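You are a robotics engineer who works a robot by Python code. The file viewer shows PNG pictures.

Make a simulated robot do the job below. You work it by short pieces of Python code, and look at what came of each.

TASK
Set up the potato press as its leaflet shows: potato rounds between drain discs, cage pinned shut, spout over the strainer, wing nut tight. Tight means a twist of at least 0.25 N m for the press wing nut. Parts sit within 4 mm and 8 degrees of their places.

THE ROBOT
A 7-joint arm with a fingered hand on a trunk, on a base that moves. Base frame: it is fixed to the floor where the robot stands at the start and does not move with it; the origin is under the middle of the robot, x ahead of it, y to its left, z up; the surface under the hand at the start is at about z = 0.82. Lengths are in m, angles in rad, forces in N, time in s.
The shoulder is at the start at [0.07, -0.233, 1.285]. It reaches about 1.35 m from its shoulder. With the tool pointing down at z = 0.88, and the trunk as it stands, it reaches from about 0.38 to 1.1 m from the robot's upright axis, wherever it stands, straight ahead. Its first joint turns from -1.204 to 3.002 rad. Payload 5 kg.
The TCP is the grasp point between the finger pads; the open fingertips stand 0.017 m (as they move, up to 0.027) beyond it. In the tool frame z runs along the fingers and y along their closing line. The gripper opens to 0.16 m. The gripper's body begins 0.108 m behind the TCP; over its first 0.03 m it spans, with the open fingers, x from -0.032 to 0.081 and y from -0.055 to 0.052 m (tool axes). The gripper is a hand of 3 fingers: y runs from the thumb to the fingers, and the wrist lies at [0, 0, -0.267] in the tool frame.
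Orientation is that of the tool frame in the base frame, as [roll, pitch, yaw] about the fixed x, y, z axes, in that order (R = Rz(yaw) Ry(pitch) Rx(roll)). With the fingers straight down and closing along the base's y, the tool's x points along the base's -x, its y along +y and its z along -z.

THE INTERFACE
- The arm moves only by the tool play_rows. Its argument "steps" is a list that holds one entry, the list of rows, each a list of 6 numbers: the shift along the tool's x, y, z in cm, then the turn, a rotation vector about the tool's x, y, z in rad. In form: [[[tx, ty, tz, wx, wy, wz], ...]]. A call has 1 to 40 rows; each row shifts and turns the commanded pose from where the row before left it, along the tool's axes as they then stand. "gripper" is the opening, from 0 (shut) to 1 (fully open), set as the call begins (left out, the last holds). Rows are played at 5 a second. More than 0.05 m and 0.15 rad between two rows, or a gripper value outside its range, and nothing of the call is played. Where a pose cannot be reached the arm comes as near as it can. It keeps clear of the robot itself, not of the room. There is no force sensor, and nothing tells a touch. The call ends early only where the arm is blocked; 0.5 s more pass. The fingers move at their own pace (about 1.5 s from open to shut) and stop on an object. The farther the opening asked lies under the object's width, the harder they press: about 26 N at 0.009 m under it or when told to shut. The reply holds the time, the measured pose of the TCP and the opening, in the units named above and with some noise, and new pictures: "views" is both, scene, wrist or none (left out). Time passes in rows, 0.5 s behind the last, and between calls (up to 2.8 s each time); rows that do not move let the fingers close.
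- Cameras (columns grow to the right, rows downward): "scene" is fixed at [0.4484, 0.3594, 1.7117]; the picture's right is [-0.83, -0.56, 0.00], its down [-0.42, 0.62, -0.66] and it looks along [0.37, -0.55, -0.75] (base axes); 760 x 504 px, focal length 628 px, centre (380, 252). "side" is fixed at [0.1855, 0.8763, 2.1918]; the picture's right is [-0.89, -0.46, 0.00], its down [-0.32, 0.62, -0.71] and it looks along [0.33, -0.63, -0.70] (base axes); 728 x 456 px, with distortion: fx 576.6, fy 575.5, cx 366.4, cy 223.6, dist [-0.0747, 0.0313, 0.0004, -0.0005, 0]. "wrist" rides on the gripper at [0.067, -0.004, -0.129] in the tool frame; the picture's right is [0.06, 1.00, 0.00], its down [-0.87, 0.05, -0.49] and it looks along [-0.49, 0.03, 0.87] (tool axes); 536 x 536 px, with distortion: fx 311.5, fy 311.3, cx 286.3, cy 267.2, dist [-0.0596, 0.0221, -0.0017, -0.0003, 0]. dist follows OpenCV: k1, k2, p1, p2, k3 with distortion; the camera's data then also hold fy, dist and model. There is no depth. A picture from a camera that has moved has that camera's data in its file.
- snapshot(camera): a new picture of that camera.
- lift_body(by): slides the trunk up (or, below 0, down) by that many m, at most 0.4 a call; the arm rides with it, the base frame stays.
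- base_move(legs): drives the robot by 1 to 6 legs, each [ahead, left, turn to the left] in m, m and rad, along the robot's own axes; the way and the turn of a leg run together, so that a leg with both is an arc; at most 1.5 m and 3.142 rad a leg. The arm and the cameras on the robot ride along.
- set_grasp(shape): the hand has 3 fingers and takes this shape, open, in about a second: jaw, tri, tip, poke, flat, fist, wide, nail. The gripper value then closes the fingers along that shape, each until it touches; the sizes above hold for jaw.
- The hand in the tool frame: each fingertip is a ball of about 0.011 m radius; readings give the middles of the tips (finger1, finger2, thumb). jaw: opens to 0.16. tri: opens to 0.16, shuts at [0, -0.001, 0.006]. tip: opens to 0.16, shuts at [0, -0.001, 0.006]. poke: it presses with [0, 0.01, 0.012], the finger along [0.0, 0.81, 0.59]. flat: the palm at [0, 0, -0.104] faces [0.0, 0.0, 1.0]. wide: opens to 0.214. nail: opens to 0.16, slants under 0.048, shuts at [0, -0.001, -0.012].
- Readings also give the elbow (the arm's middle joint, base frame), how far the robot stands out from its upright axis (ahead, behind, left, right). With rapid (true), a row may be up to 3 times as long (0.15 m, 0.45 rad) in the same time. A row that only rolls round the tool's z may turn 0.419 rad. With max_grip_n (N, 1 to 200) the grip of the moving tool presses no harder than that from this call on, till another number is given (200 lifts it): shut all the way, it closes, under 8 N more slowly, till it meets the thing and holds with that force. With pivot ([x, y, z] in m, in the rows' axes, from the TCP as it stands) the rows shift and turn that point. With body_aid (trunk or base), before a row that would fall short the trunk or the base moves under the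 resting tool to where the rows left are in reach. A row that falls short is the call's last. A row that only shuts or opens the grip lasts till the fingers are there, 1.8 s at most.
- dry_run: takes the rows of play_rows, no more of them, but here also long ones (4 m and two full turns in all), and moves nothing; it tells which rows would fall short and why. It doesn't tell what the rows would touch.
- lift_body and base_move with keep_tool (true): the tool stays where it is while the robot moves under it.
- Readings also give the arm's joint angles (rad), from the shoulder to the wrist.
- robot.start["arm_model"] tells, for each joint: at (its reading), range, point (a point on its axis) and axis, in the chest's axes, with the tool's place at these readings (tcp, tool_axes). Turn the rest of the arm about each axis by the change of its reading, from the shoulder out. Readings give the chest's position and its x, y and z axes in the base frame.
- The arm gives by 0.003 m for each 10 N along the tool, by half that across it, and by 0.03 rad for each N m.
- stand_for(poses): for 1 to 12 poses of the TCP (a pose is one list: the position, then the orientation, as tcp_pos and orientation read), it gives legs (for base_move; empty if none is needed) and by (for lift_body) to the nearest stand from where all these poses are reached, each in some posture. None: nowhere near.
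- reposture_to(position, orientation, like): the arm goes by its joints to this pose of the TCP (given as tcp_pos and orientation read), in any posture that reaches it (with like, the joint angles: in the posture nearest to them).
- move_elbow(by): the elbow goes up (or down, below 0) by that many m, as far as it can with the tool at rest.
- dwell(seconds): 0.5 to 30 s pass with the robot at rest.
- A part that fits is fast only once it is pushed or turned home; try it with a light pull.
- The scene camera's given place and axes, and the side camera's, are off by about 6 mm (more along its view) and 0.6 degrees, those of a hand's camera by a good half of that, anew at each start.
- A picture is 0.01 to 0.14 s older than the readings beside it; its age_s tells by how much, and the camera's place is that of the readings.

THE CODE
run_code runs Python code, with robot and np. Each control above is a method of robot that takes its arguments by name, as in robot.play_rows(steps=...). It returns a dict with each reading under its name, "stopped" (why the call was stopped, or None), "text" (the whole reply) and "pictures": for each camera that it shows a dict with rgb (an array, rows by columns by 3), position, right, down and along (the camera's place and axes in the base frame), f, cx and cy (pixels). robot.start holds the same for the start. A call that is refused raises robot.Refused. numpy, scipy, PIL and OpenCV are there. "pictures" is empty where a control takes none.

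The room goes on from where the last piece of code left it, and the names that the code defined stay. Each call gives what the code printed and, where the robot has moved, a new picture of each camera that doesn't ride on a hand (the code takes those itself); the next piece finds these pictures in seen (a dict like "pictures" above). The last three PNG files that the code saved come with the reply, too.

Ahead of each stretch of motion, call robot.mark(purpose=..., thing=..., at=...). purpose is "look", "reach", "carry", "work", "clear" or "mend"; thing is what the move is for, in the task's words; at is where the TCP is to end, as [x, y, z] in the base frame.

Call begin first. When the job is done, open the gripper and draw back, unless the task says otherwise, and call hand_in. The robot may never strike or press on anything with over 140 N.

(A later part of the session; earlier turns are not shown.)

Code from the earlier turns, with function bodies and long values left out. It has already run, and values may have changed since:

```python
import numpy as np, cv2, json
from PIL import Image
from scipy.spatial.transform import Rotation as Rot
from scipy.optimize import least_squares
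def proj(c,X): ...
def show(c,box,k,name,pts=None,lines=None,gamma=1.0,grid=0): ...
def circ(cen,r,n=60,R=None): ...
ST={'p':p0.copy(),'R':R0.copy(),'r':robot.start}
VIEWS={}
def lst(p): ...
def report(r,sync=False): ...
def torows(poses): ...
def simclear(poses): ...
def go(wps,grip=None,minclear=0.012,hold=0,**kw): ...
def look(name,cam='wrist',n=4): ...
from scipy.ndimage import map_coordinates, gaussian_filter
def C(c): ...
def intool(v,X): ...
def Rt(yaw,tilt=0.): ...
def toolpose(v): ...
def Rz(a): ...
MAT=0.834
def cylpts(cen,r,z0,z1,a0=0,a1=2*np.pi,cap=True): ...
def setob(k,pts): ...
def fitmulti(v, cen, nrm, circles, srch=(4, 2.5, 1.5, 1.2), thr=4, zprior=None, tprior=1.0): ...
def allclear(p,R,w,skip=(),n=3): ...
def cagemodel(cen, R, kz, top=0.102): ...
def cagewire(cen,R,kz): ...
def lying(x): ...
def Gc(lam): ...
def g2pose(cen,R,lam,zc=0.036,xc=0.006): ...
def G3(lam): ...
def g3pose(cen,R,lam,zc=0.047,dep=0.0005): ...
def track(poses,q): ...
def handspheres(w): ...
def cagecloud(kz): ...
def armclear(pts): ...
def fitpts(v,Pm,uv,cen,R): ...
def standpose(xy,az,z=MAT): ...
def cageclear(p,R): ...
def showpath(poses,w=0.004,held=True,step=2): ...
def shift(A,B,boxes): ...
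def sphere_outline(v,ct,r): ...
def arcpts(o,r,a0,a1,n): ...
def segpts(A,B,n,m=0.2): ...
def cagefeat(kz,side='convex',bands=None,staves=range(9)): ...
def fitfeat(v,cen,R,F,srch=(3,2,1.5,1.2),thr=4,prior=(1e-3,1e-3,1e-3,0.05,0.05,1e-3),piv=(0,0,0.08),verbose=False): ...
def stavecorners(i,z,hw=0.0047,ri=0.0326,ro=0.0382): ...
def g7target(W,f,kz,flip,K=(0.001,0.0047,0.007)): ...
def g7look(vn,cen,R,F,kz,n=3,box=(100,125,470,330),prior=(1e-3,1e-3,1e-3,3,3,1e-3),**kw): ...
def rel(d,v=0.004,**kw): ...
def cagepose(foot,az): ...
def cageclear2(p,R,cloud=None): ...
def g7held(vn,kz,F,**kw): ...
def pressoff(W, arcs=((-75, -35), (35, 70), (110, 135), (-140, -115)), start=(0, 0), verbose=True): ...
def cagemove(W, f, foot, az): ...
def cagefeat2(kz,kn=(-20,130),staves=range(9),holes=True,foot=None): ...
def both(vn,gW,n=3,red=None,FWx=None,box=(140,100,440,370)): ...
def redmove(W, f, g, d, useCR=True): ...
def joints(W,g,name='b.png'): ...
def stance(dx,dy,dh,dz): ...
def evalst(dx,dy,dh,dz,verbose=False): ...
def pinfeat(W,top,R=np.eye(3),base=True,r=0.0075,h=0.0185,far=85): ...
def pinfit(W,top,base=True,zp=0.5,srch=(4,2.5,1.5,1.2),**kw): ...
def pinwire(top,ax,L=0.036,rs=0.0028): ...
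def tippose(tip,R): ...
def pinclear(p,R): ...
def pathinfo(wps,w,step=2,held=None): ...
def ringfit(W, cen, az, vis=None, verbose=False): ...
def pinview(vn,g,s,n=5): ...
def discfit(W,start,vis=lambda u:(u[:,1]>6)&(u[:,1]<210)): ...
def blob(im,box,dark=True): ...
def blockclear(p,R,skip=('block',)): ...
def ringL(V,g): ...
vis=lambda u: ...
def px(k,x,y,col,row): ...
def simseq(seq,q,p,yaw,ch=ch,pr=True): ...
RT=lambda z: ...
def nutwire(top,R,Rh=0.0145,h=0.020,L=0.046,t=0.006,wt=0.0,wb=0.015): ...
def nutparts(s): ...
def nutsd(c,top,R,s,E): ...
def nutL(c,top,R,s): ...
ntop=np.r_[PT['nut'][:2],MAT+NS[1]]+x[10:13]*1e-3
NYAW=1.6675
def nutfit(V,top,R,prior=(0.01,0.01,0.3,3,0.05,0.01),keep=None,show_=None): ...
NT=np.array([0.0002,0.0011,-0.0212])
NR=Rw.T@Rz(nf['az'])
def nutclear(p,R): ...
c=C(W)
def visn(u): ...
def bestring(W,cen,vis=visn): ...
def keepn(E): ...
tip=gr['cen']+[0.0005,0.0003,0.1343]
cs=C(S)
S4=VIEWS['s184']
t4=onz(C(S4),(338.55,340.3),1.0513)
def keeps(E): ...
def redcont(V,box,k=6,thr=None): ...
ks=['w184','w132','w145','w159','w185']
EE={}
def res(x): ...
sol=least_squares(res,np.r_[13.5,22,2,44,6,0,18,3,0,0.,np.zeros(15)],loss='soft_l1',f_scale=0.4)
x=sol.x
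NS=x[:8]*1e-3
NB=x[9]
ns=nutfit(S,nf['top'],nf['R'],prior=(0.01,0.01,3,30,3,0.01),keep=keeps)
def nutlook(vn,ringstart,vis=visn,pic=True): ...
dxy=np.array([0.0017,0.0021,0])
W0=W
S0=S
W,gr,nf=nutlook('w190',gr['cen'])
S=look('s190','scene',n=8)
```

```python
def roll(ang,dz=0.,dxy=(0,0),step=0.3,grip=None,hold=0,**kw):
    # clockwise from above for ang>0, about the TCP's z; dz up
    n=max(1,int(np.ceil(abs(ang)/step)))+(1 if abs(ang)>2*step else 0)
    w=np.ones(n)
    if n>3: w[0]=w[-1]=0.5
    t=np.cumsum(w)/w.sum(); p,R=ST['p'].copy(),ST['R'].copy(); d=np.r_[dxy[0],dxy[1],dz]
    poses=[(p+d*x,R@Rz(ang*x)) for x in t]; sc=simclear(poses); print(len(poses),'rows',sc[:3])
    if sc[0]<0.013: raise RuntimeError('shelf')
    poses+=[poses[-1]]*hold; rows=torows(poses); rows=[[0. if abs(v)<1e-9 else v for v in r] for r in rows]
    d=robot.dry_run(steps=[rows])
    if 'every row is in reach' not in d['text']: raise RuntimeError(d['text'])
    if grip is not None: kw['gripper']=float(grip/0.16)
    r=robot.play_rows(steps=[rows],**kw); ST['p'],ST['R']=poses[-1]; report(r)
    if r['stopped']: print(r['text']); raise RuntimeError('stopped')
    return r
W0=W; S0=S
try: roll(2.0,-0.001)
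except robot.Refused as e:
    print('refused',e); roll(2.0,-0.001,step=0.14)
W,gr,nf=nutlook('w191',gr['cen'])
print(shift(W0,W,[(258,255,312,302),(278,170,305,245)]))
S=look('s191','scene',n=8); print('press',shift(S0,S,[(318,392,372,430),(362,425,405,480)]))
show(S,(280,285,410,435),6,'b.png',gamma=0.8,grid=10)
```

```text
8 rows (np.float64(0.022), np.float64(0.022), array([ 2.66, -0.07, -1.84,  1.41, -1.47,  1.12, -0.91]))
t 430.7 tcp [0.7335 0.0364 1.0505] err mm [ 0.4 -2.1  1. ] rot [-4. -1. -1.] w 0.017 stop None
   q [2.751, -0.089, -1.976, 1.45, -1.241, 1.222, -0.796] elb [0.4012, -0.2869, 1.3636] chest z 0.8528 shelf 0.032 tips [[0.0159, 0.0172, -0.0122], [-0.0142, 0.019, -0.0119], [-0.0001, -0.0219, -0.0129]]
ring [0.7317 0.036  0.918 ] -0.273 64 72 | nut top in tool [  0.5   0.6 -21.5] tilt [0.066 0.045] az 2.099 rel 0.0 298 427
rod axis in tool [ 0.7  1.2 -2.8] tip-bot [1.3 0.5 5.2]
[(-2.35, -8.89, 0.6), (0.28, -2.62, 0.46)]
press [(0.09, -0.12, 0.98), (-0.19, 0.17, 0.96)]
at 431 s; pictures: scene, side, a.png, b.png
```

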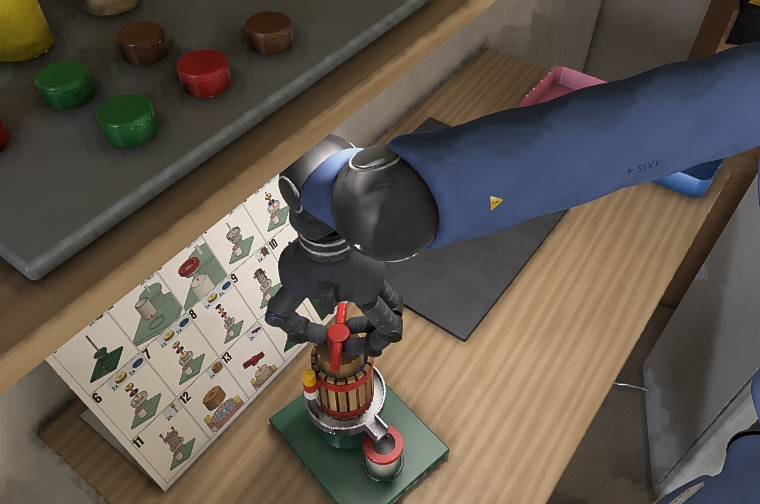

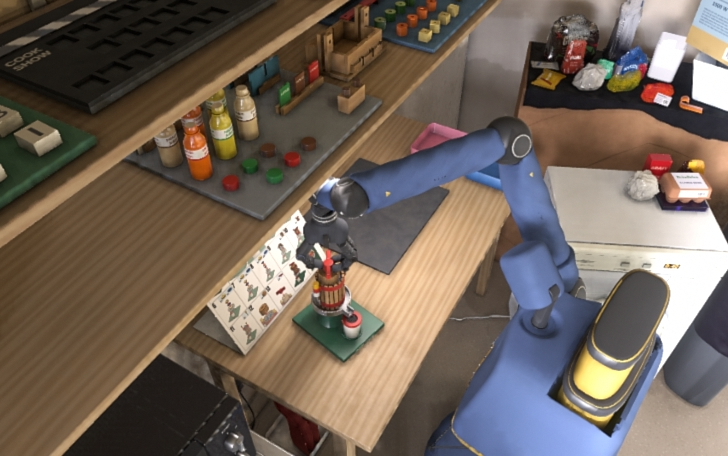

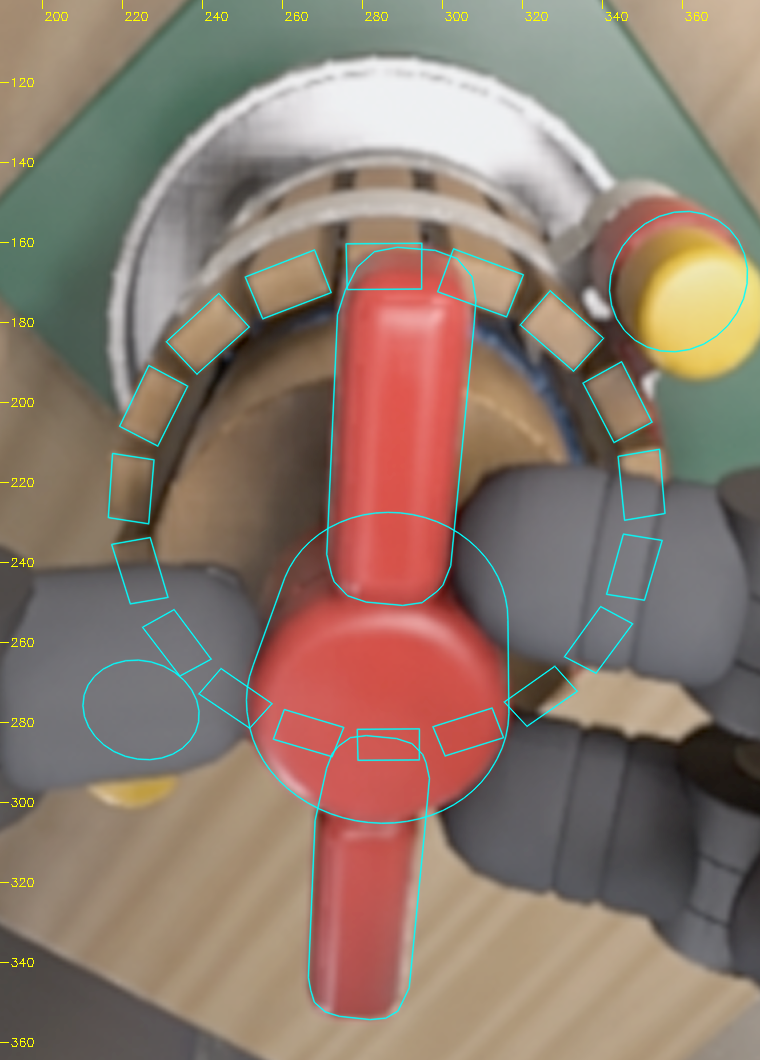

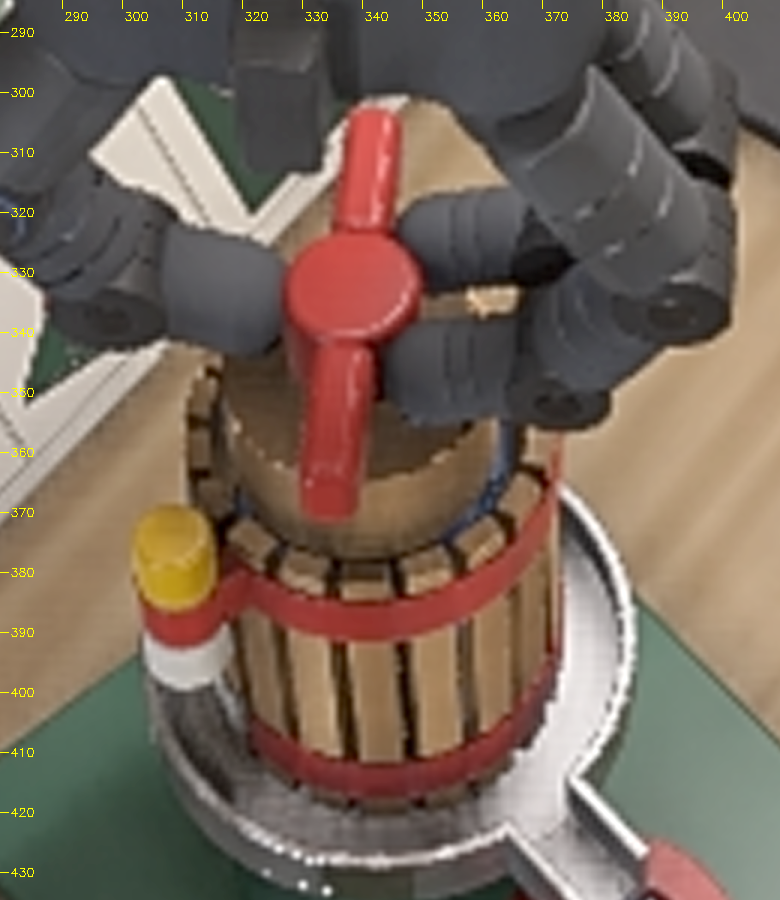

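```python
def scenenut(S,az,z0=1.068,pic=None,free=False):
    cs=C(S); top=np.r_[t4[:2],z0]; u=np.vstack(nutL(cs,top,Rz(az),NS))
    E=redcont(S,(u[:,0].min()-5,u[:,1].min()-5,u[:,0].max()+5,u[:,1].max()+5))
    un=lambda x:(top+x[:3]*1e-3,Rz(az+x[3]*0.01))
    x=np.zeros(4); E=E[np.abs(nutsd(cs,*un(x),NS,E))<3]
    for fs,loss in ((1.0,'soft_l1'),(0.3,'cauchy')):
        s=least_squares(lambda x:np.r_[nutsd(cs,*un(x),NS,E)-x[0]*0+0.15,x*([0.01,0.01,30,0.01] if free else [30,30,0.01,0.01])],x,loss=loss if not free else 'soft_l1',f_scale=fs); x=s.x
    e=s.fun[:-4]; t,R=un(x)
    return dict(top=t,az=az+x[3]*0.01,n=int((np.abs(e)<0.6).sum()),tot=len(e),L=nutL(cs,t,R,NS))
ims=[]
for k,az in (('s189',4.07),('s190',4.075),('s191',2.1)):
    f=scenenut(VIEWS[k],az); print(k,f['top'],round(f['az'],3),f['n'],f['tot']); ims.append(show(VIEWS[k],(298,298,380,376),6,None,gamma=0.8,grid=10,lines=f['L']))
Image.fromarray(np.hstack(ims)).save('a.png')
fb=fitmulti(S4,np.r_[t4[:2],1.039],[0,0,1],[(0.028,0,0,360)],zprior=3,tprior=200); print('block',fb['cen'],fb['n'],fb['tot'])
```

```text
s189 [0.733  0.036  1.0716] 4.082 76 112
s190 [0.733  0.036  1.0708] 4.084 76 117
s191 [0.733  0.036  1.0705] 2.099 120 145
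block [0.733  0.0356 1.039 ] 80 83
at 431 s; pictures: a.png
```

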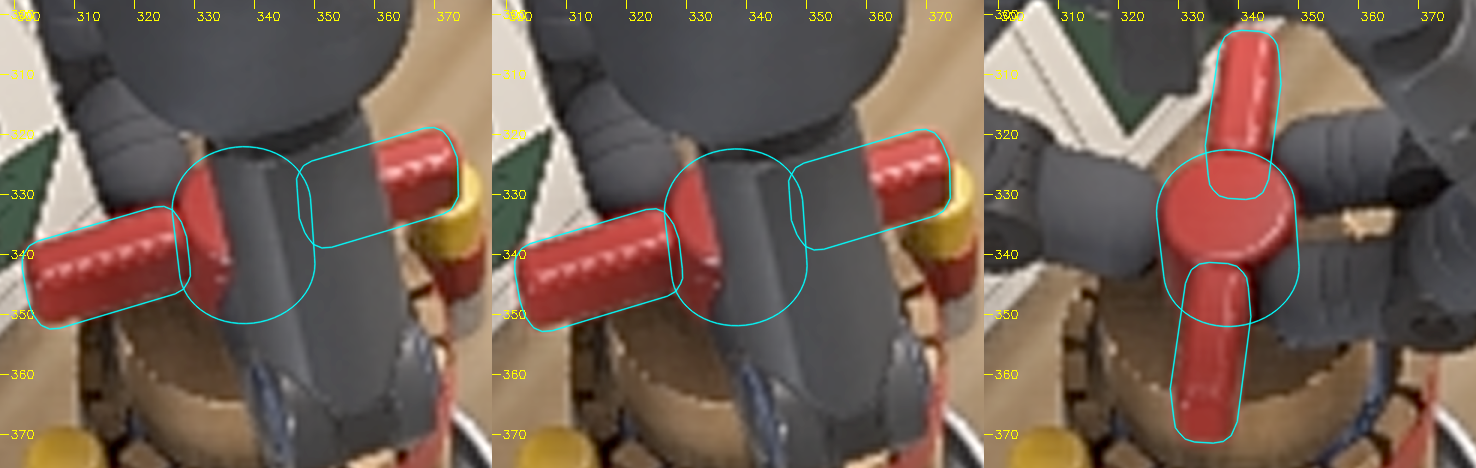

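```python
for k in ('w188','w189','w190','w191'): print(k,((toolpose(VIEWS[k])[0]-VIEWS[k]['cmd'][0])*1000).round(1),toolpose(VIEWS[k])[0])
print(ST['r']['text'].split('\n')[8])
W0=W; S0=S
roll(3.4,-0.0008)
W,gr,nf=nutlook('w192',gr['cen'])
print(((toolpose(W)[0]-ST['p'])*1000).round(1),toolpose(W)[0]); print(ST['r']['text'].split('\n')[8])
S=look('s192','scene',n=8); print('press',shift(S0,S,[(318,392,372,430),(362,425,405,480)]))
f=scenenut(S,2.1-3.4); print(f['top'],round(f['az'],3),f['n'],f['tot'])
show(S,(280,285,410,435),6,'b.png',gamma=0.8,grid=10,lines=f['L'])
```

```text
w188 [ 1.  -1.6 -2.1] [0.7322 0.0346 1.0564]
w189 [-1.  -3.1 -1. ] [0.7319 0.0352 1.052 ]
w190 [-1.1 -2.3  0.7] [0.732  0.0362 1.0512]
w191 [-0.2 -0.9 -0. ] [0.7329 0.0375 1.0495]
joints allow a turn about the tool's z of: [3.84, -2.967]
13 rows (np.float64(0.022), np.float64(0.022), array([ 2.65, -0.07, -1.84,  1.41, -1.47,  1.12,  2.49]))
t 433.7 tcp [0.7341 0.0377 1.0474] err mm [ 1.  -0.8 -1.3] rot [ 3. -2.  2.] w 0.0168 stop None
   q [2.735, -0.08, -1.955, 1.452, -1.258, 1.204, 2.602] elb [0.4058, -0.2938, 1.3591] chest z 0.8537 shelf 0.033 tips [[0.0148, 0.0163, -0.0134], [-0.0144, 0.0179, -0.012], [-0.0001, -0.0219, -0.0129]]
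ring [0.7326 0.0373 0.921 ] -0.283 54 66 | nut top in tool [  1.4  -0.2 -22.6] tilt [-0.024  0.028] az -1.253 rel 0.046 255 422
rod axis in tool [ 0.8 -0.6 -6.3] tip-bot [-0.8  0.   7.6]
[ 0.8 -1.5  0.3] [0.7339 0.037  1.049 ]
joints allow a turn about the tool's z of: [0.524, -6.283]
press [(-0.13, -0.01, 0.95), (0.01, 0.04, 0.99)]
[0.733  0.036  1.0694] -1.242 78 151
at 434 s; pictures: scene, side, a.png, b.png
```

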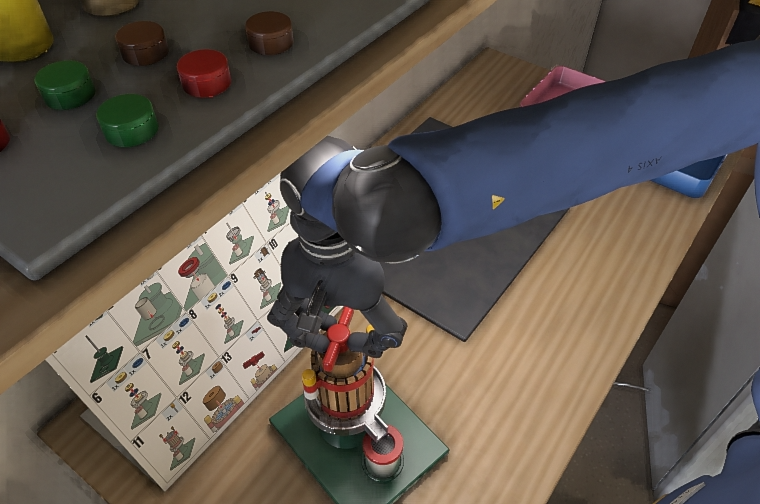

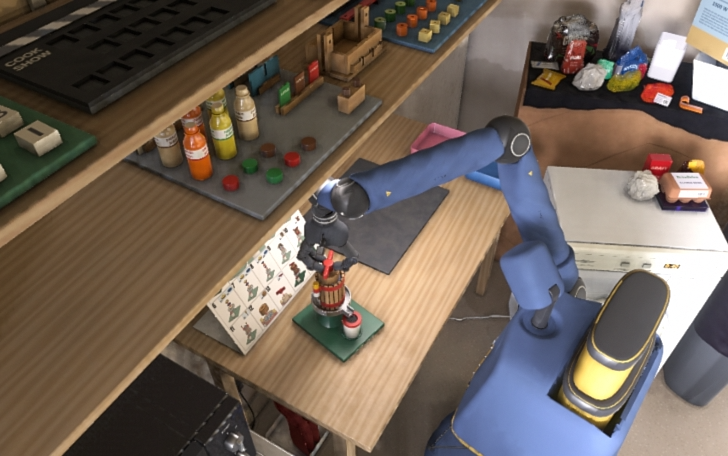

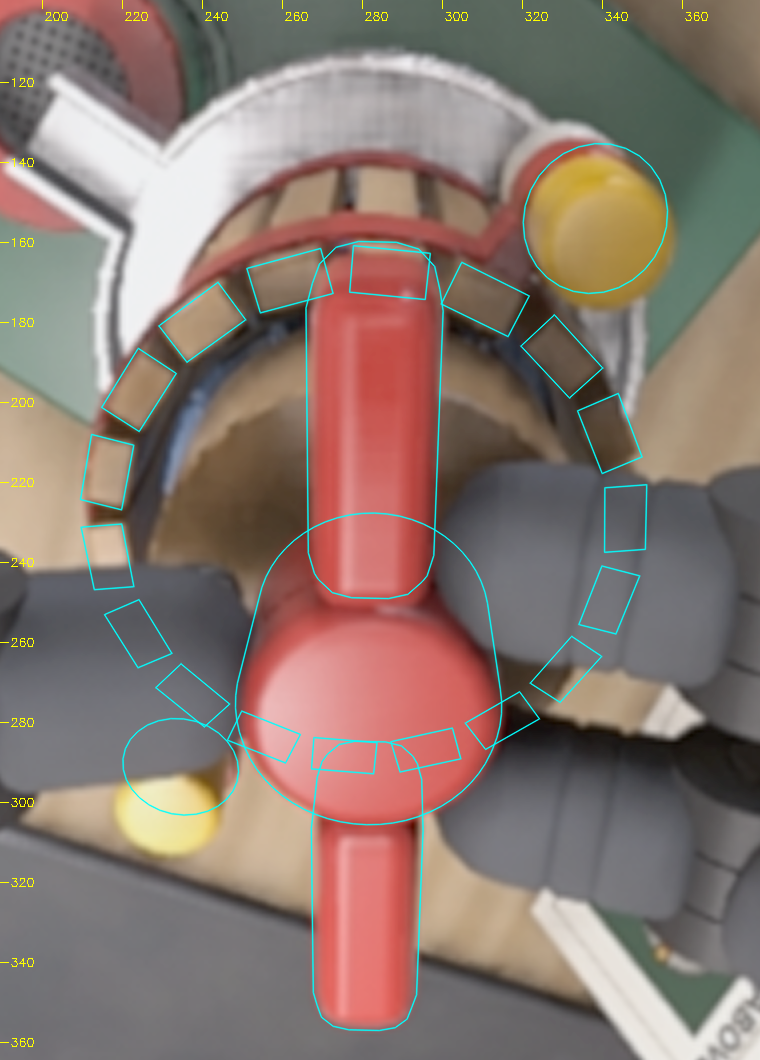

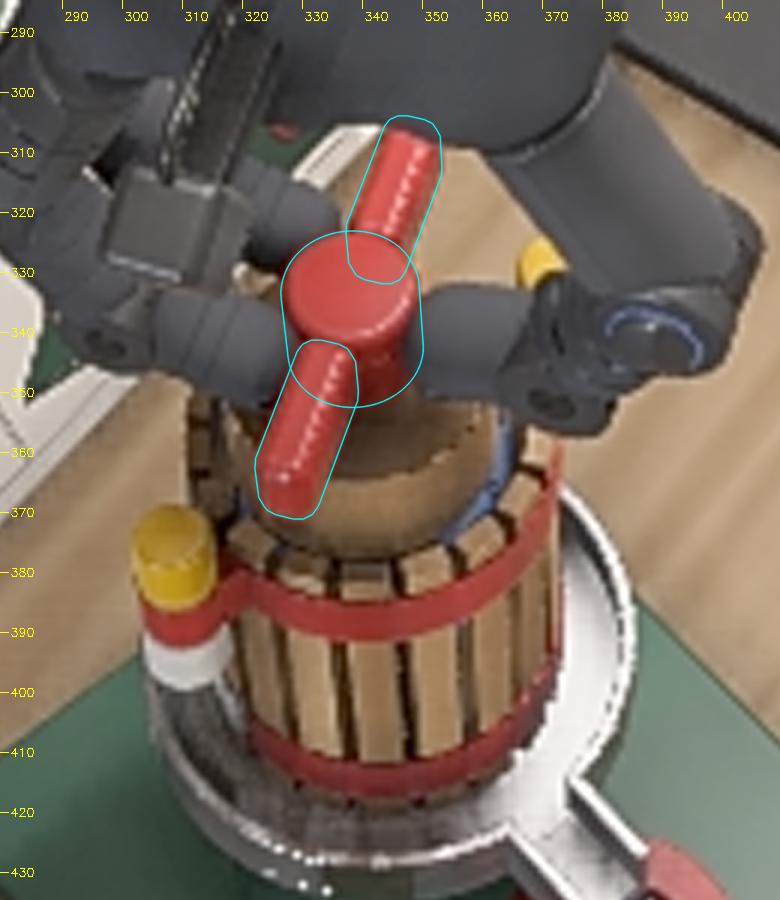

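```python
def nutob(top,az):
    X=[cylpts(top[:2],0.0137,top[2]-0.024,top[2])]
    g=np.array([[x,y,z] for x in np.arange(-0.045,0.0451,0.002) for y in (-0.006,0,0.006) for z in np.arange(-0.019,0.0001,0.0019)])
    setob('nut',np.vstack(X+[g@Rz(az).T+top]))
nutob(np.r_[ST['p'][:2],1.0694],-1.53)
for z in (1.049,1.055,1.058):
  for w in (0.105,0.115):
    cl=[allclear(np.r_[ST['p'][:2],z],Rt(y),w,n=1)[0] for y in np.arange(-1.58,4.4,0.1)]; print(z,w,min(cl))
print('opening',[(w,allclear(np.r_[ST['p'][:2],1.049],Rt(-1.58),w,skip=('nut',),n=1)[0]) for w in (0.02,0.048,0.057,0.065,0.072,0.09,0.11)])
print('closing',[(w,allclear(np.r_[ST['p'][:2],1.044],Rt(4.35),w,n=2)) for w in (0.03,0.04,0.048,0.057,0.065,0.072,0.09,0.11)])
print(simclear([(np.r_[ST['p'][:2],1.057],Rt(-1.3))]))
```

```text
1.049 0.105 (0.0, 'pin1')
1.049 0.115 (3.0, 'pin1')
1.055 0.105 (5.6, 'pin1')
1.055 0.115 (7.7, 'pin1')
1.058 0.105 (7.9, 'nut')
1.058 0.115 (10.3, 'pin1')
opening [(0.02, (8.0, 'rod')), (0.048, (11.1, 'block')), (0.057, (7.7, 'block')), (0.065, (6.7, 'block')), (0.072, (8.6, 'block')), (0.09, (17.6, 'block')), (0.11, (24.5, 'rcage'))]
closing [(0.03, [(1.6, 'nut'), (4.8, 'block')]), (0.04, [(5.4, 'block'), (6.2, 'nut')]), (0.048, [(6.9, 'block'), (9.8, 'nut')]), (0.057, [(4.8, 'block'), (14.0, 'nut')]), (0.065, [(6.0, 'block'), (12.8, 'rcage')]), (0.072, [(9.2, 'block'), (9.2, 'rcage')]), (0.09, [(13.9, 'wcage'), (14.4, 'rcage')]), (0.11, [(21.2, 'wcage'), (22.1, 'rcage')])]
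(np.float64(0.026), np.float64(0.022), array([ 2.75, -0.09, -1.97,  1.43, -1.26,  1.23,  2.58]), np.float64(0.0))
at 434 s; pictures: none, as the robot has not moved
```

```python
HY=-1.3
def turn(yend,dz=0.,dxy=(0,0),step=0.33,**kw):
    global HY
    r=roll(HY-yend,dz,dxy,step=step,**kw); HY=yend; return r
def backturn(yend,zend,zup=1.057,w=0.11,xy=None):
    global HY
    p=ST['p'].copy(); xy=p[:2] if xy is None else np.array(xy); tot=yend-HY
    n=int(np.ceil((tot-0.05-0.15-0.28-0.25-0.1)/0.40)); ws=np.r_[0,0.05,0.15,0.28,np.full(n,(tot-0.83)/n),0.25,0.1]; ys=HY+np.cumsum(ws); poses=[]
    for i,y in enumerate(ys):
        z=p[2]+(zup-p[2])*min(1,(i+1)/3) if y<yend-0.8 else zup+(zend-zup)*(y-(yend-0.8))/0.8
        t=(y-HY)/tot; poses.append((np.r_[p[:2]*(1-t)+xy*t,z],Rt(y)))
    sc=simclear(poses); print(len(poses),'rows',sc[:3])
    if sc[0]<0.013: raise RuntimeError('shelf')
    rows=[[0. if abs(v)<1e-9 else v for v in r] for r in torows(poses)]
    d=robot.dry_run(steps=[rows])
    if 'every row is in reach' not in d['text']: raise RuntimeError(d['text'])
    r=robot.play_rows(steps=[rows],gripper=w/0.16,max_grip_n=20); ST['p'],ST['R']=poses[-1]; HY=yend; report(r)
    if r['stopped']: print(r['text']); raise RuntimeError('stopped')
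print(Rot.from_matrix(ST['R']@Rt(HY).T).as_rotvec())
turn(-1.58,-0.0001)
robot.mark(purpose='reach',thing='press wing nut',at=lst(ST['p']))
backturn(4.35,1.0495)
W=look('w193',n=6); S=look('s193','scene',n=8); print('press',shift(S0,S,[(318,392,372,430),(362,425,405,480)]))
f=scenenut(S,-1.53); print(f['top'],round(f['az'],3),f['n'],f['tot'])
show(S,(270,275,420,435),6,'b.png',gamma=0.8,grid=10,lines=f['L'])
show(W,(130,100,440,380),3,'a.png',gamma=0.8,grid=20)
```

```text
[ 0.  0. -0.]
1 rows (np.float64(0.029), np.float64(0.024), array([ 2.7 , -0.08, -1.91,  1.43, -1.35,  1.18,  2.83]))
t 434.2 tcp [0.7344 0.0377 1.0472] err mm [ 1.3 -0.8 -1.4] rot [-5. -4.  2.] w 0.0168 stop None
   q [2.724, -0.086, -1.939, 1.44, -1.311, 1.192, 2.847] elb [0.4125, -0.2893, 1.3581] chest z 0.8532 shelf 0.032 tips [[0.0148, 0.0163, -0.0134], [-0.0144, 0.0179, -0.012], [-0.0001, -0.0219, -0.0129]]
19 rows (np.float64(0.027), np.float64(0.018), array([ 2.97, -0.14, -2.35,  1.57, -0.12,  1.35, -2.29]))
Traceback (most recent call last):
  File "code273", line 22, in <module>
    backturn(4.35,1.0495)
    ~~~~~~~~^^^^^^^^^^^^^
  File "code273", line 17, in backturn
    r=robot.play_rows(steps=[rows],gripper=w/0.16,max_grip_n=20); ST['p'],ST['R']=poses[-1]; HY=yend; report(r)
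Refused: row 17 steps farther than a row can; nothing moved
at 434 s; pictures: scene, side
```

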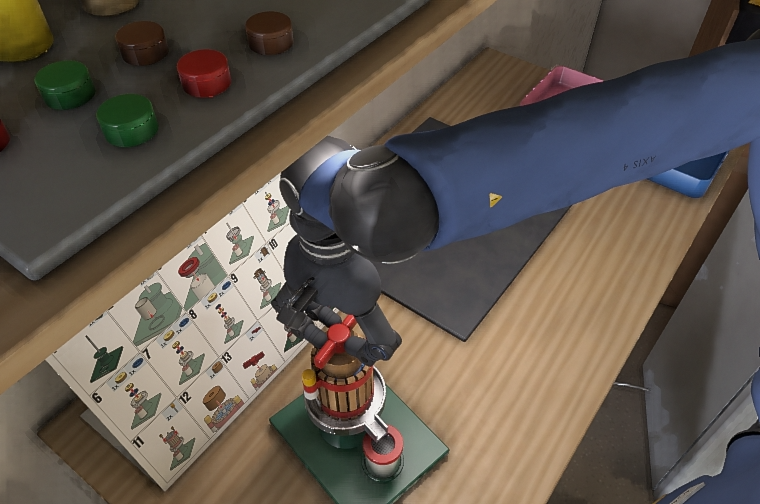

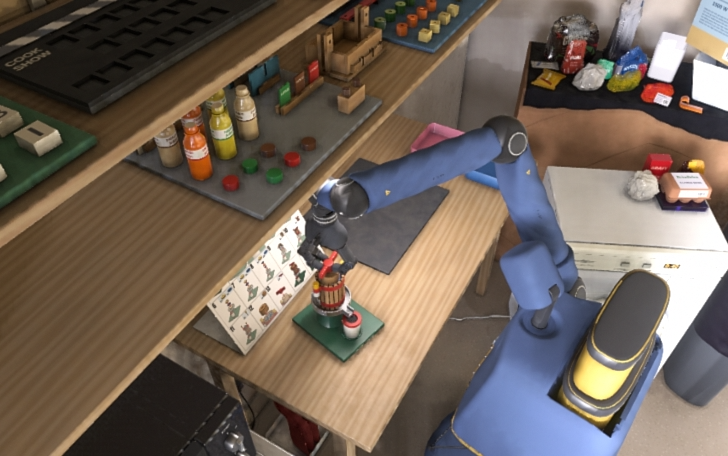

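```python
def backturn(yend,zend,zup=1.057,w=0.11,xy=None):
    global HY
    p=ST['p'].copy(); xy=p[:2] if xy is None else np.array(xy); tot=yend-HY
    a=[0,0.05,0.14,0.28]; b=[0.28,0.14,0.05]; rest=tot-sum(a)-sum(b); n=int(np.ceil(rest/0.40)); ws=np.r_[a,np.full(n,rest/n),b]; ys=HY+np.cumsum(ws); poses=[]
    for i,y in enumerate(ys):
        t=max(0,(i-(len(ys)-3))/2); z=p[2]+(zup-p[2])*min(1,(i+1)/3); z+=(zend-zup)*t
        poses.append((np.r_[p[:2]*(1-t)+xy*t,z],Rt(y)))
    sc=simclear(poses); print(len(poses),'rows',sc[:3])
    if sc[0]<0.013: raise RuntimeError('shelf')
    rows=[[0. if abs(v)<1e-9 else v for v in r] for r in torows(poses)]
    d=robot.dry_run(steps=[rows])
    if 'every row is in reach' not in d['text']: raise RuntimeError(d['text'])
    r=robot.play_rows(steps=[rows],gripper=w/0.16,max_grip_n=20); ST['p'],ST['R']=poses[-1]; HY=yend; report(r)
    if r['stopped']: print(r['text']); raise RuntimeError('stopped')
S1=look('s192b','scene',n=8); f=scenenut(S1,-1.53); print('before release',f['top'],round(f['az'],3),f['n'],f['tot'])
backturn(4.35,1.0495)
W=look('w193',n=6); S=look('s193','scene',n=8); print('press',shift(S0,S,[(318,392,372,430),(362,425,405,480)]))
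f=scenenut(S,-1.53); print(f['top'],round(f['az'],3),f['n'],f['tot'])
show(S,(270,275,420,435),6,'b.png',gamma=0.8,grid=10,lines=f['L'])
show(W,(130,100,440,380),3,'a.png',gamma=0.8,grid=20)
```

```text
before release [0.733  0.036  1.0709] -1.539 56 127
20 rows (np.float64(0.027), np.float64(0.018), array([ 2.97, -0.14, -2.35,  1.57, -0.12,  1.35, -2.29]))
t 438.5 tcp [0.7332 0.0396 1.0487] err mm [ 0.1  1.1 -0.8] rot [-1.  1.  1.] w 0.1075 stop None
   q [2.964, -0.14, -2.34, 1.569, -0.159, 1.347, -2.316] elb [0.3074, -0.2482, 1.3908] chest z 0.8541 shelf 0.042 tips [[0.0152, 0.0662, 0.0062], [-0.0149, 0.0655, 0.0064], [-0.0006, -0.0668, 0.0048]]
press [(-0.12, -0.1, 0.98), (0.05, -0.01, 0.97)]
[0.733  0.036  1.0678] -1.557 72 114
at 439 s; pictures: scene, side, b.png, a.png
```

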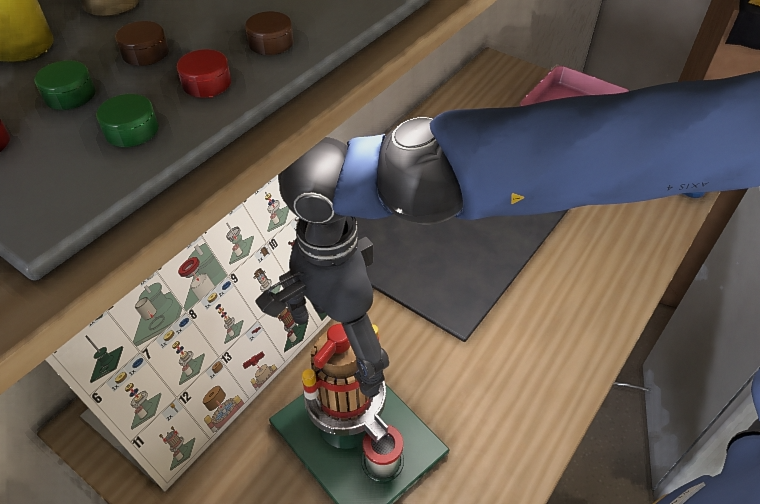

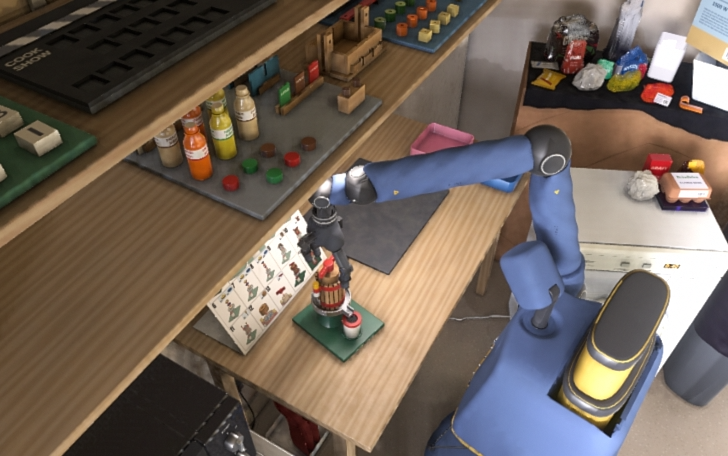

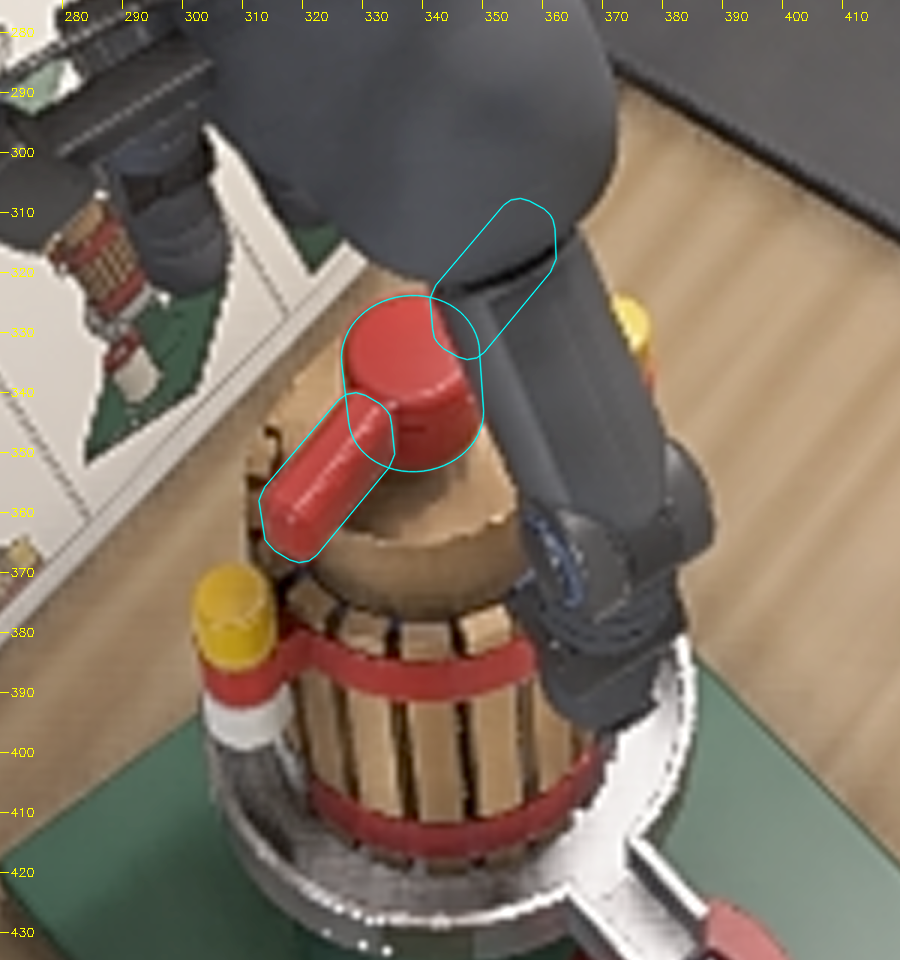

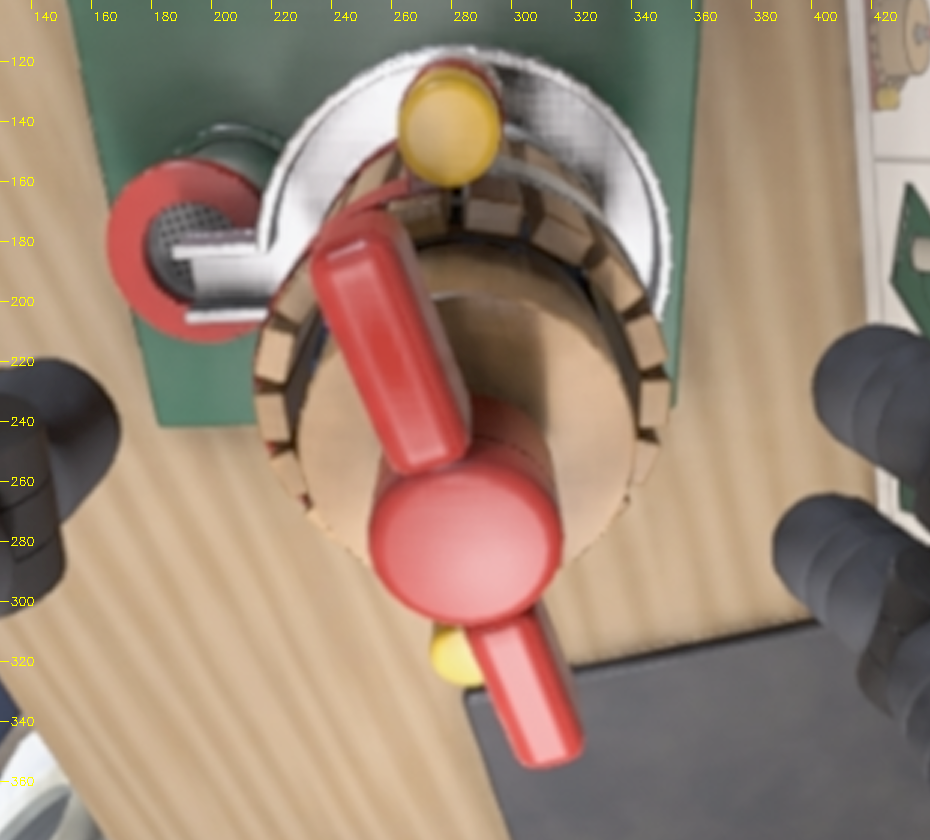

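```python
def openlook(W,az,ztop=1.068,pic='a.png'):
    c=C(W); p,Rw=toolpose(W)
    m=lambda top:nutL(c,top,Rz(az),NS)
    top=p+Rw@np.array([0,0.0008,0]); top[2]=ztop
    def keep(E): return np.abs(nutsd(c,top,Rz(az),NS,E))<7
    nf=nutfit(W,top,Rz(az),prior=(0.01,0.01,0.02,30,30,0.01),keep=keep)
    def vis(u): return (u[:,1]<255).all() and (nutsd(c,nf['top'],nf['R'],NS,u)>3).all()
    gr=bestring(W,np.r_[nf['top'][:2]-[0.0005,0.0003],0.9185],vis)
    P_,T_=arcpts((0,0,-0.0003),0.0279,0,355,72); st=np.r_[nf['top'][:2],gr['cen'][2]+0.1215]; u=proj(c,P_+st); ok=nutsd(c,nf['top'],nf['R'],NS,u)>5
    bl=fitfeat(W,st,np.eye(3),[('b',P_[ok],T_[ok])],srch=(4,3,2,1.5),prior=(1e-3,1e-3,1e-3,50,50,50),piv=(0,0,0))
    print('nut top in tool',(intool(W,nf['top'])*1000).round(1),'az',round(nf['az'],3),nf['n'],nf['tot'],'| ring',gr['cen'],round(np.arctan2(gr['R'][1,0],gr['R'][0,0]),3),gr['n'],gr['tot'])
    print('nut top-ring',((nf['top']-gr['cen'])*1000).round(1),'block-ring',((bl['cen']-gr['cen'])*1000).round(1),bl['n'],bl['tot'],'gap',round((nf['bot']-bl['cen'])[2]*1000,1))
    d=gr['cen']+[0.0005,0.0003,0.15]-c['position']; dn=nf['top']-c['position']; k=(d[:2]@dn[:2])/(dn[:2]@dn[:2]); print('top over ring by axis',round((c['position'][2]+k*dn[2]-gr['cen'][2])*1000,1))
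    show(W,(205,110,365,365),4,pic,gamma=0.7,grid=20,lines=nf['L']+ringL(W,gr)+[proj(c,circ(bl['cen'],0.028))])
    return nf,gr,bl
nf,gr,bl=openlook(W,4.726)
for k,az in (('w190',4.08),('w191',2.1),('w192',-1.25)):
    print(k); _=openlook(VIEWS[k],az,1.07,'c.png')
```

```text
nut top in tool [  0.8   1.5 -22.8] az -1.528 217 441 | ring [0.732  0.035  0.9185] -0.258 81 104
nut top-ring [  1.6   2.  152.4] block-ring [  0.6  -0.3 120.7] 33 45 gap 8.0
top over ring by axis 149.3
w190
nut top in tool [  0.9   0.8 -21.6] az -2.209 245 422 | ring [0.7321 0.036  0.9193] -0.261 72 116
nut top-ring [  1.1   0.6 153.5] block-ring [ -0.5  -0.6 120.1] 15 45 gap 9.4
top over ring by axis 152.5
w191
nut top in tool [  0.5   1.  -21.3] az 2.099 280 422 | ring [0.7317 0.0361 0.9177] -0.272 83 122
nut top-ring [  0.5   0.6 153.1] block-ring [  0.7   2.5 118.2] 19 46 gap 10.9
top over ring by axis 153.6
w192
nut top in tool [  0.6  -0.  -21.6] az -1.256 303 450 | ring [0.7325 0.0374 0.9207] -0.278 69 110
nut top-ring [  1.1   0.1 149.9] block-ring [  1.4  -1.5 119.4] 18 46 gap 6.5
top over ring by axis 150.6
at 439 s; pictures: a.png, c.png
```

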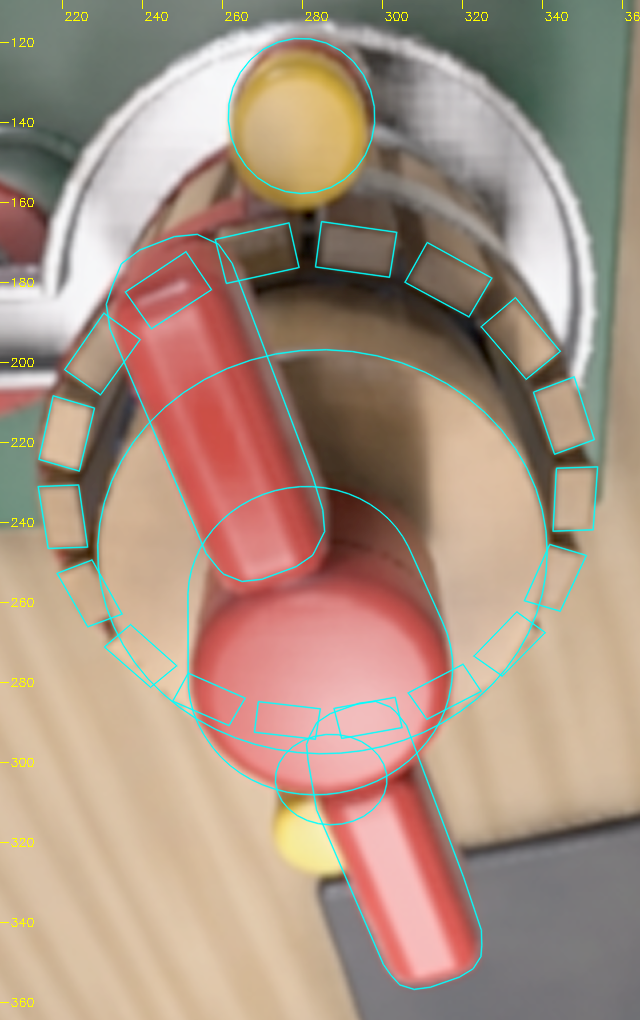

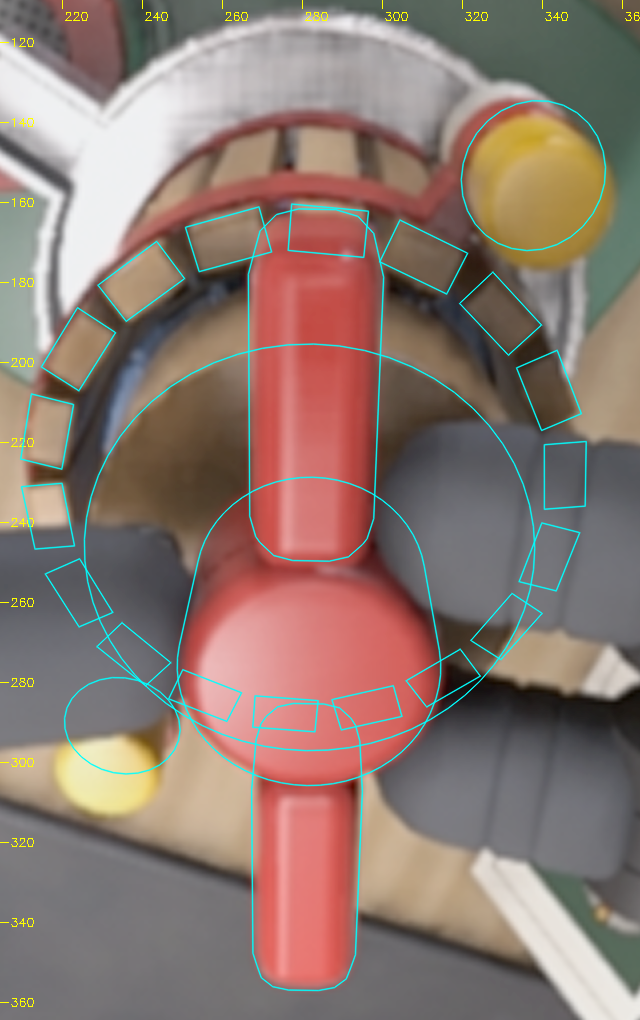

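```python
def nutfit4(V,top,az,fix=(),wid=7,bias=None):
    c=C(V); top=np.array(top,float); u=np.vstack(nutL(c,top,Rz(az),NS)); E=redcont(V,(u[:,0].min()-wid-2,u[:,1].min()-wid-2,u[:,0].max()+wid+2,u[:,1].max()+wid+2))
    free=[i for i in range(4) if i not in fix]; b=NB if bias is None else bias
    def un(x):
        y=np.zeros(4); y[free]=x; return top+y[:3]*1e-3,Rz(az+y[3]*0.01)
    x=np.zeros(len(free)); E=E[np.abs(nutsd(c,*un(x),NS,E))<wid]
    for fs,loss in ((1.0,'soft_l1'),(0.5,'cauchy')):
        s=least_squares(lambda x:nutsd(c,*un(x),NS,E)-b,x,loss=loss,f_scale=fs); x=s.x
    t,R=un(x); e=s.fun
    return dict(top=t,R=R,bot=t-[0,0,NS[1]],az=np.arctan2(R[1,0],R[0,0]),n=int((np.abs(e)<0.8).sum()),tot=len(e),L=nutL(c,t,R,NS),E=E,e=e)
c=C(W)
for fix in ((),(2,)):
    n4=nutfit4(W,gr['cen']+[0.0005,0.0003,0.150],4.726,fix); print(((n4['top']-gr['cen'])*1000).round(1),n4['az'],n4['n'],n4['tot'],intool(W,n4['top']))
n4=nutfit4(W,gr['cen']+[0.0005,0.0003,0.150],4.726)
a=show(W,(225,160,335,365),5,None,gamma=0.7,grid=20,lines=n4['L']); b=show(W,(225,160,335,365),5,None,gamma=0.7,grid=20)
Image.fromarray(np.hstack([a,b])).save('a.png')
ims=[]
for k,az in (('s190',4.08),('s191',2.1),('s192',-1.25),('s192b',-1.54),('s193',-1.557)):
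    f=nutfit4(VIEWS[k],np.r_[t4[:2],1.069],az,fix=(0,1),wid=2.5,bias=-0.15); print(k,f['top'],round(f['az'],3),f['n'],f['tot'])
    ims.append(show(VIEWS[k],(308,315,358,372),7,None,gamma=0.8,grid=10,lines=f['L']))
Image.fromarray(np.hstack(ims[1:])).save('b.png')
```

```text
[  0.6   0.1 151.3] -1.5362577587273825 208 449 [-0.0013  0.0013 -0.0217]
[  0.3  -0.5 150. ] -1.5358227117817844 197 449 [-0.0019  0.0012 -0.0204]
s190 [0.733  0.036  1.0709] -2.2 93 115
s191 [0.733  0.036  1.0706] 2.099 126 144
s192 [0.733  0.036  1.0693] -1.241 96 148
s192b [0.733  0.036  1.0707] -1.536 68 125
s193 [0.733 0.036 1.068] -1.556 89 112
at 439 s; pictures: a.png, b.png
```

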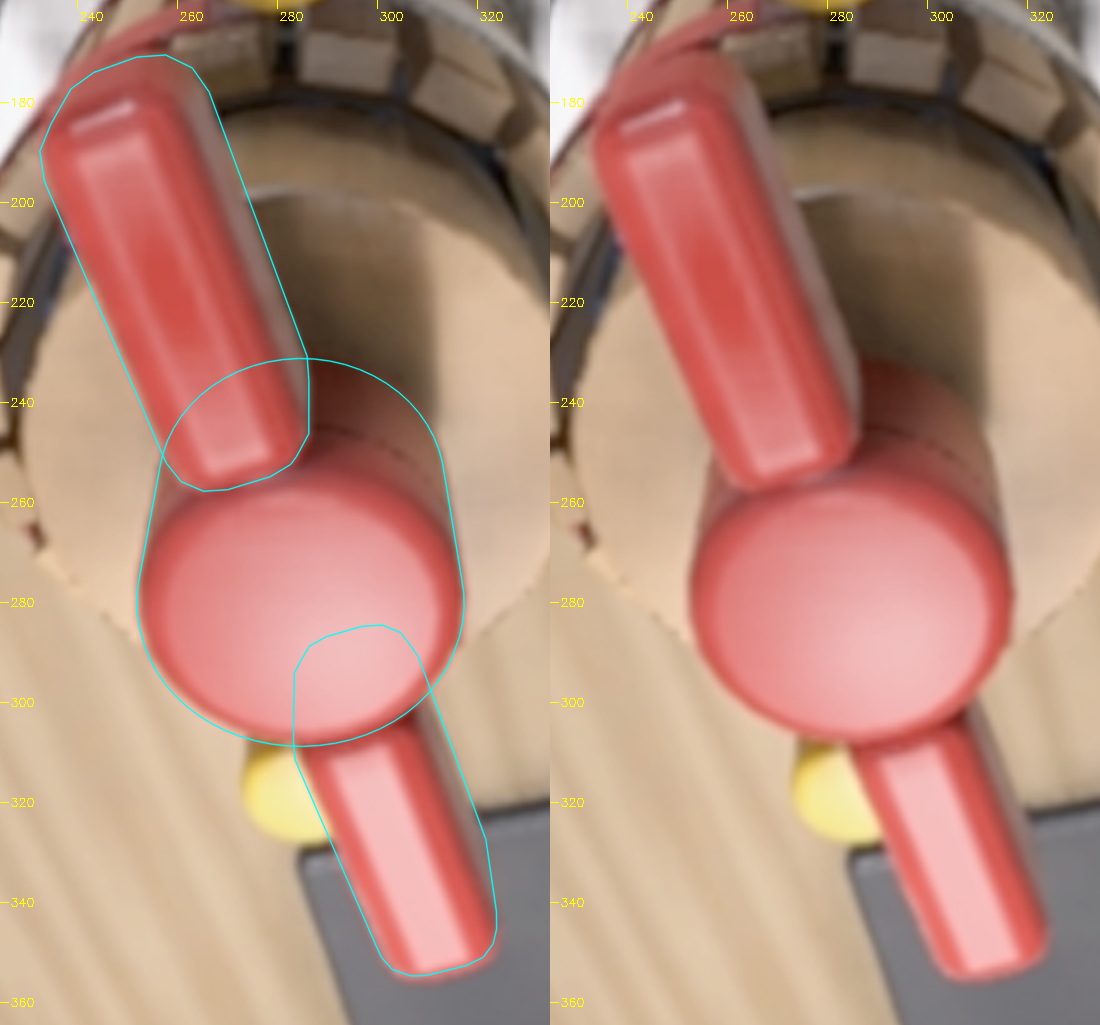

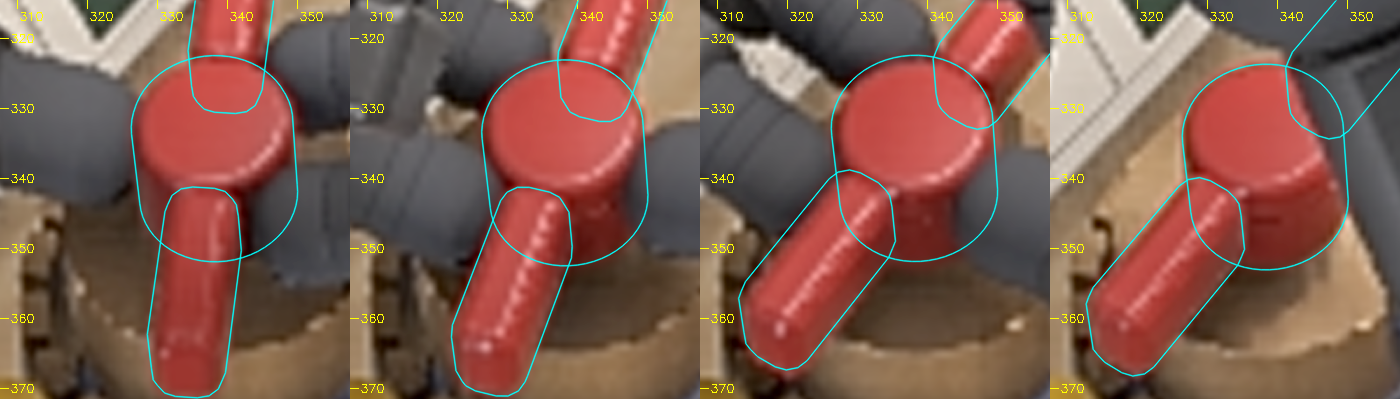

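```python
def hubline(S):
    # row of the glint on the hub's near top edge: the same at every turn of the nut
    f=S['f32'][...,1]; out=[]
    for u in (342,343,344,345):
        v=np.arange(336,343.01,0.1); y=map_coordinates(f,[v,u+0*v],order=3); k=y.argmax(); w=np.maximum(y-(y[k]+y.min())/2,0); out.append((v*w).sum()/w.sum())
    return np.round(out,2),round(float(np.mean(out)),2)
for k in ('s191','s192','s192b','s193'): print(k,hubline(VIEWS[k]))
XY0=ST['p'][:2].copy(); SREF=S; WREF=W
d=ST['R']@np.array([-0.0019,0.0004,-0.001]); 
robot.mark(purpose='work',thing='press wing nut',at=lst(ST['p']+d))
go([(ST['p']+d,ST['R'],0.003,0)],grip=0.0,hold=6,max_grip_n=10)
W=look('w194',n=6); p,Rw=toolpose(W)
n4=nutfit4(W,p+Rw@NT,4.38); print(n4['az'],n4['n'],n4['tot'],intool(W,n4['top']))
show(W,(190,110,380,365),4,'a.png',gamma=0.7,grid=20,lines=n4['L'])
S=look('s194','scene',n=6); print('press',shift(SREF,S,[(318,392,355,430),(372,425,405,480)]))
```

```text
s191 (array([338.42, 337.99, 337.75, 336.93]), 337.77)
s192 (array([338.44, 338.88, 337.79, 337.22]), 338.08)
s192b (array([338.58, 338.86, 337.81, 337.28]), 338.13)
s193 (array([338.5 , 338.89, 337.8 , 337.24]), 338.11)
1 rows; clear (np.float64(0.04), np.float64(0.035), array([ 2.96, -0.13, -2.34,  1.57, -0.16,  1.35, -2.32]), np.float64(0.0))
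t 440.4 tcp [0.7321 0.0364 1.0494] err mm [-0.7 -0.2 -1.1] rot [-0.  2. -2.] w 0.069 stop None
   q [2.965, -0.136, -2.342, 1.571, -0.159, 1.347, -2.316] elb [0.3035, -0.2449, 1.3951] chest z 0.854 shelf 0.042 tips [[0.0154, 0.0413, -0.0005], [-0.0149, 0.0407, -0.0002], [0.0007, -0.0502, 0.0052]]
-1.8895572382059245 102 217 [ 0.0014  0.0008 -0.0207]
press [(-0.01, -0.21, 0.99), (0.01, -0.01, 1.0)]
at 442 s; pictures: scene, side, a.png
```

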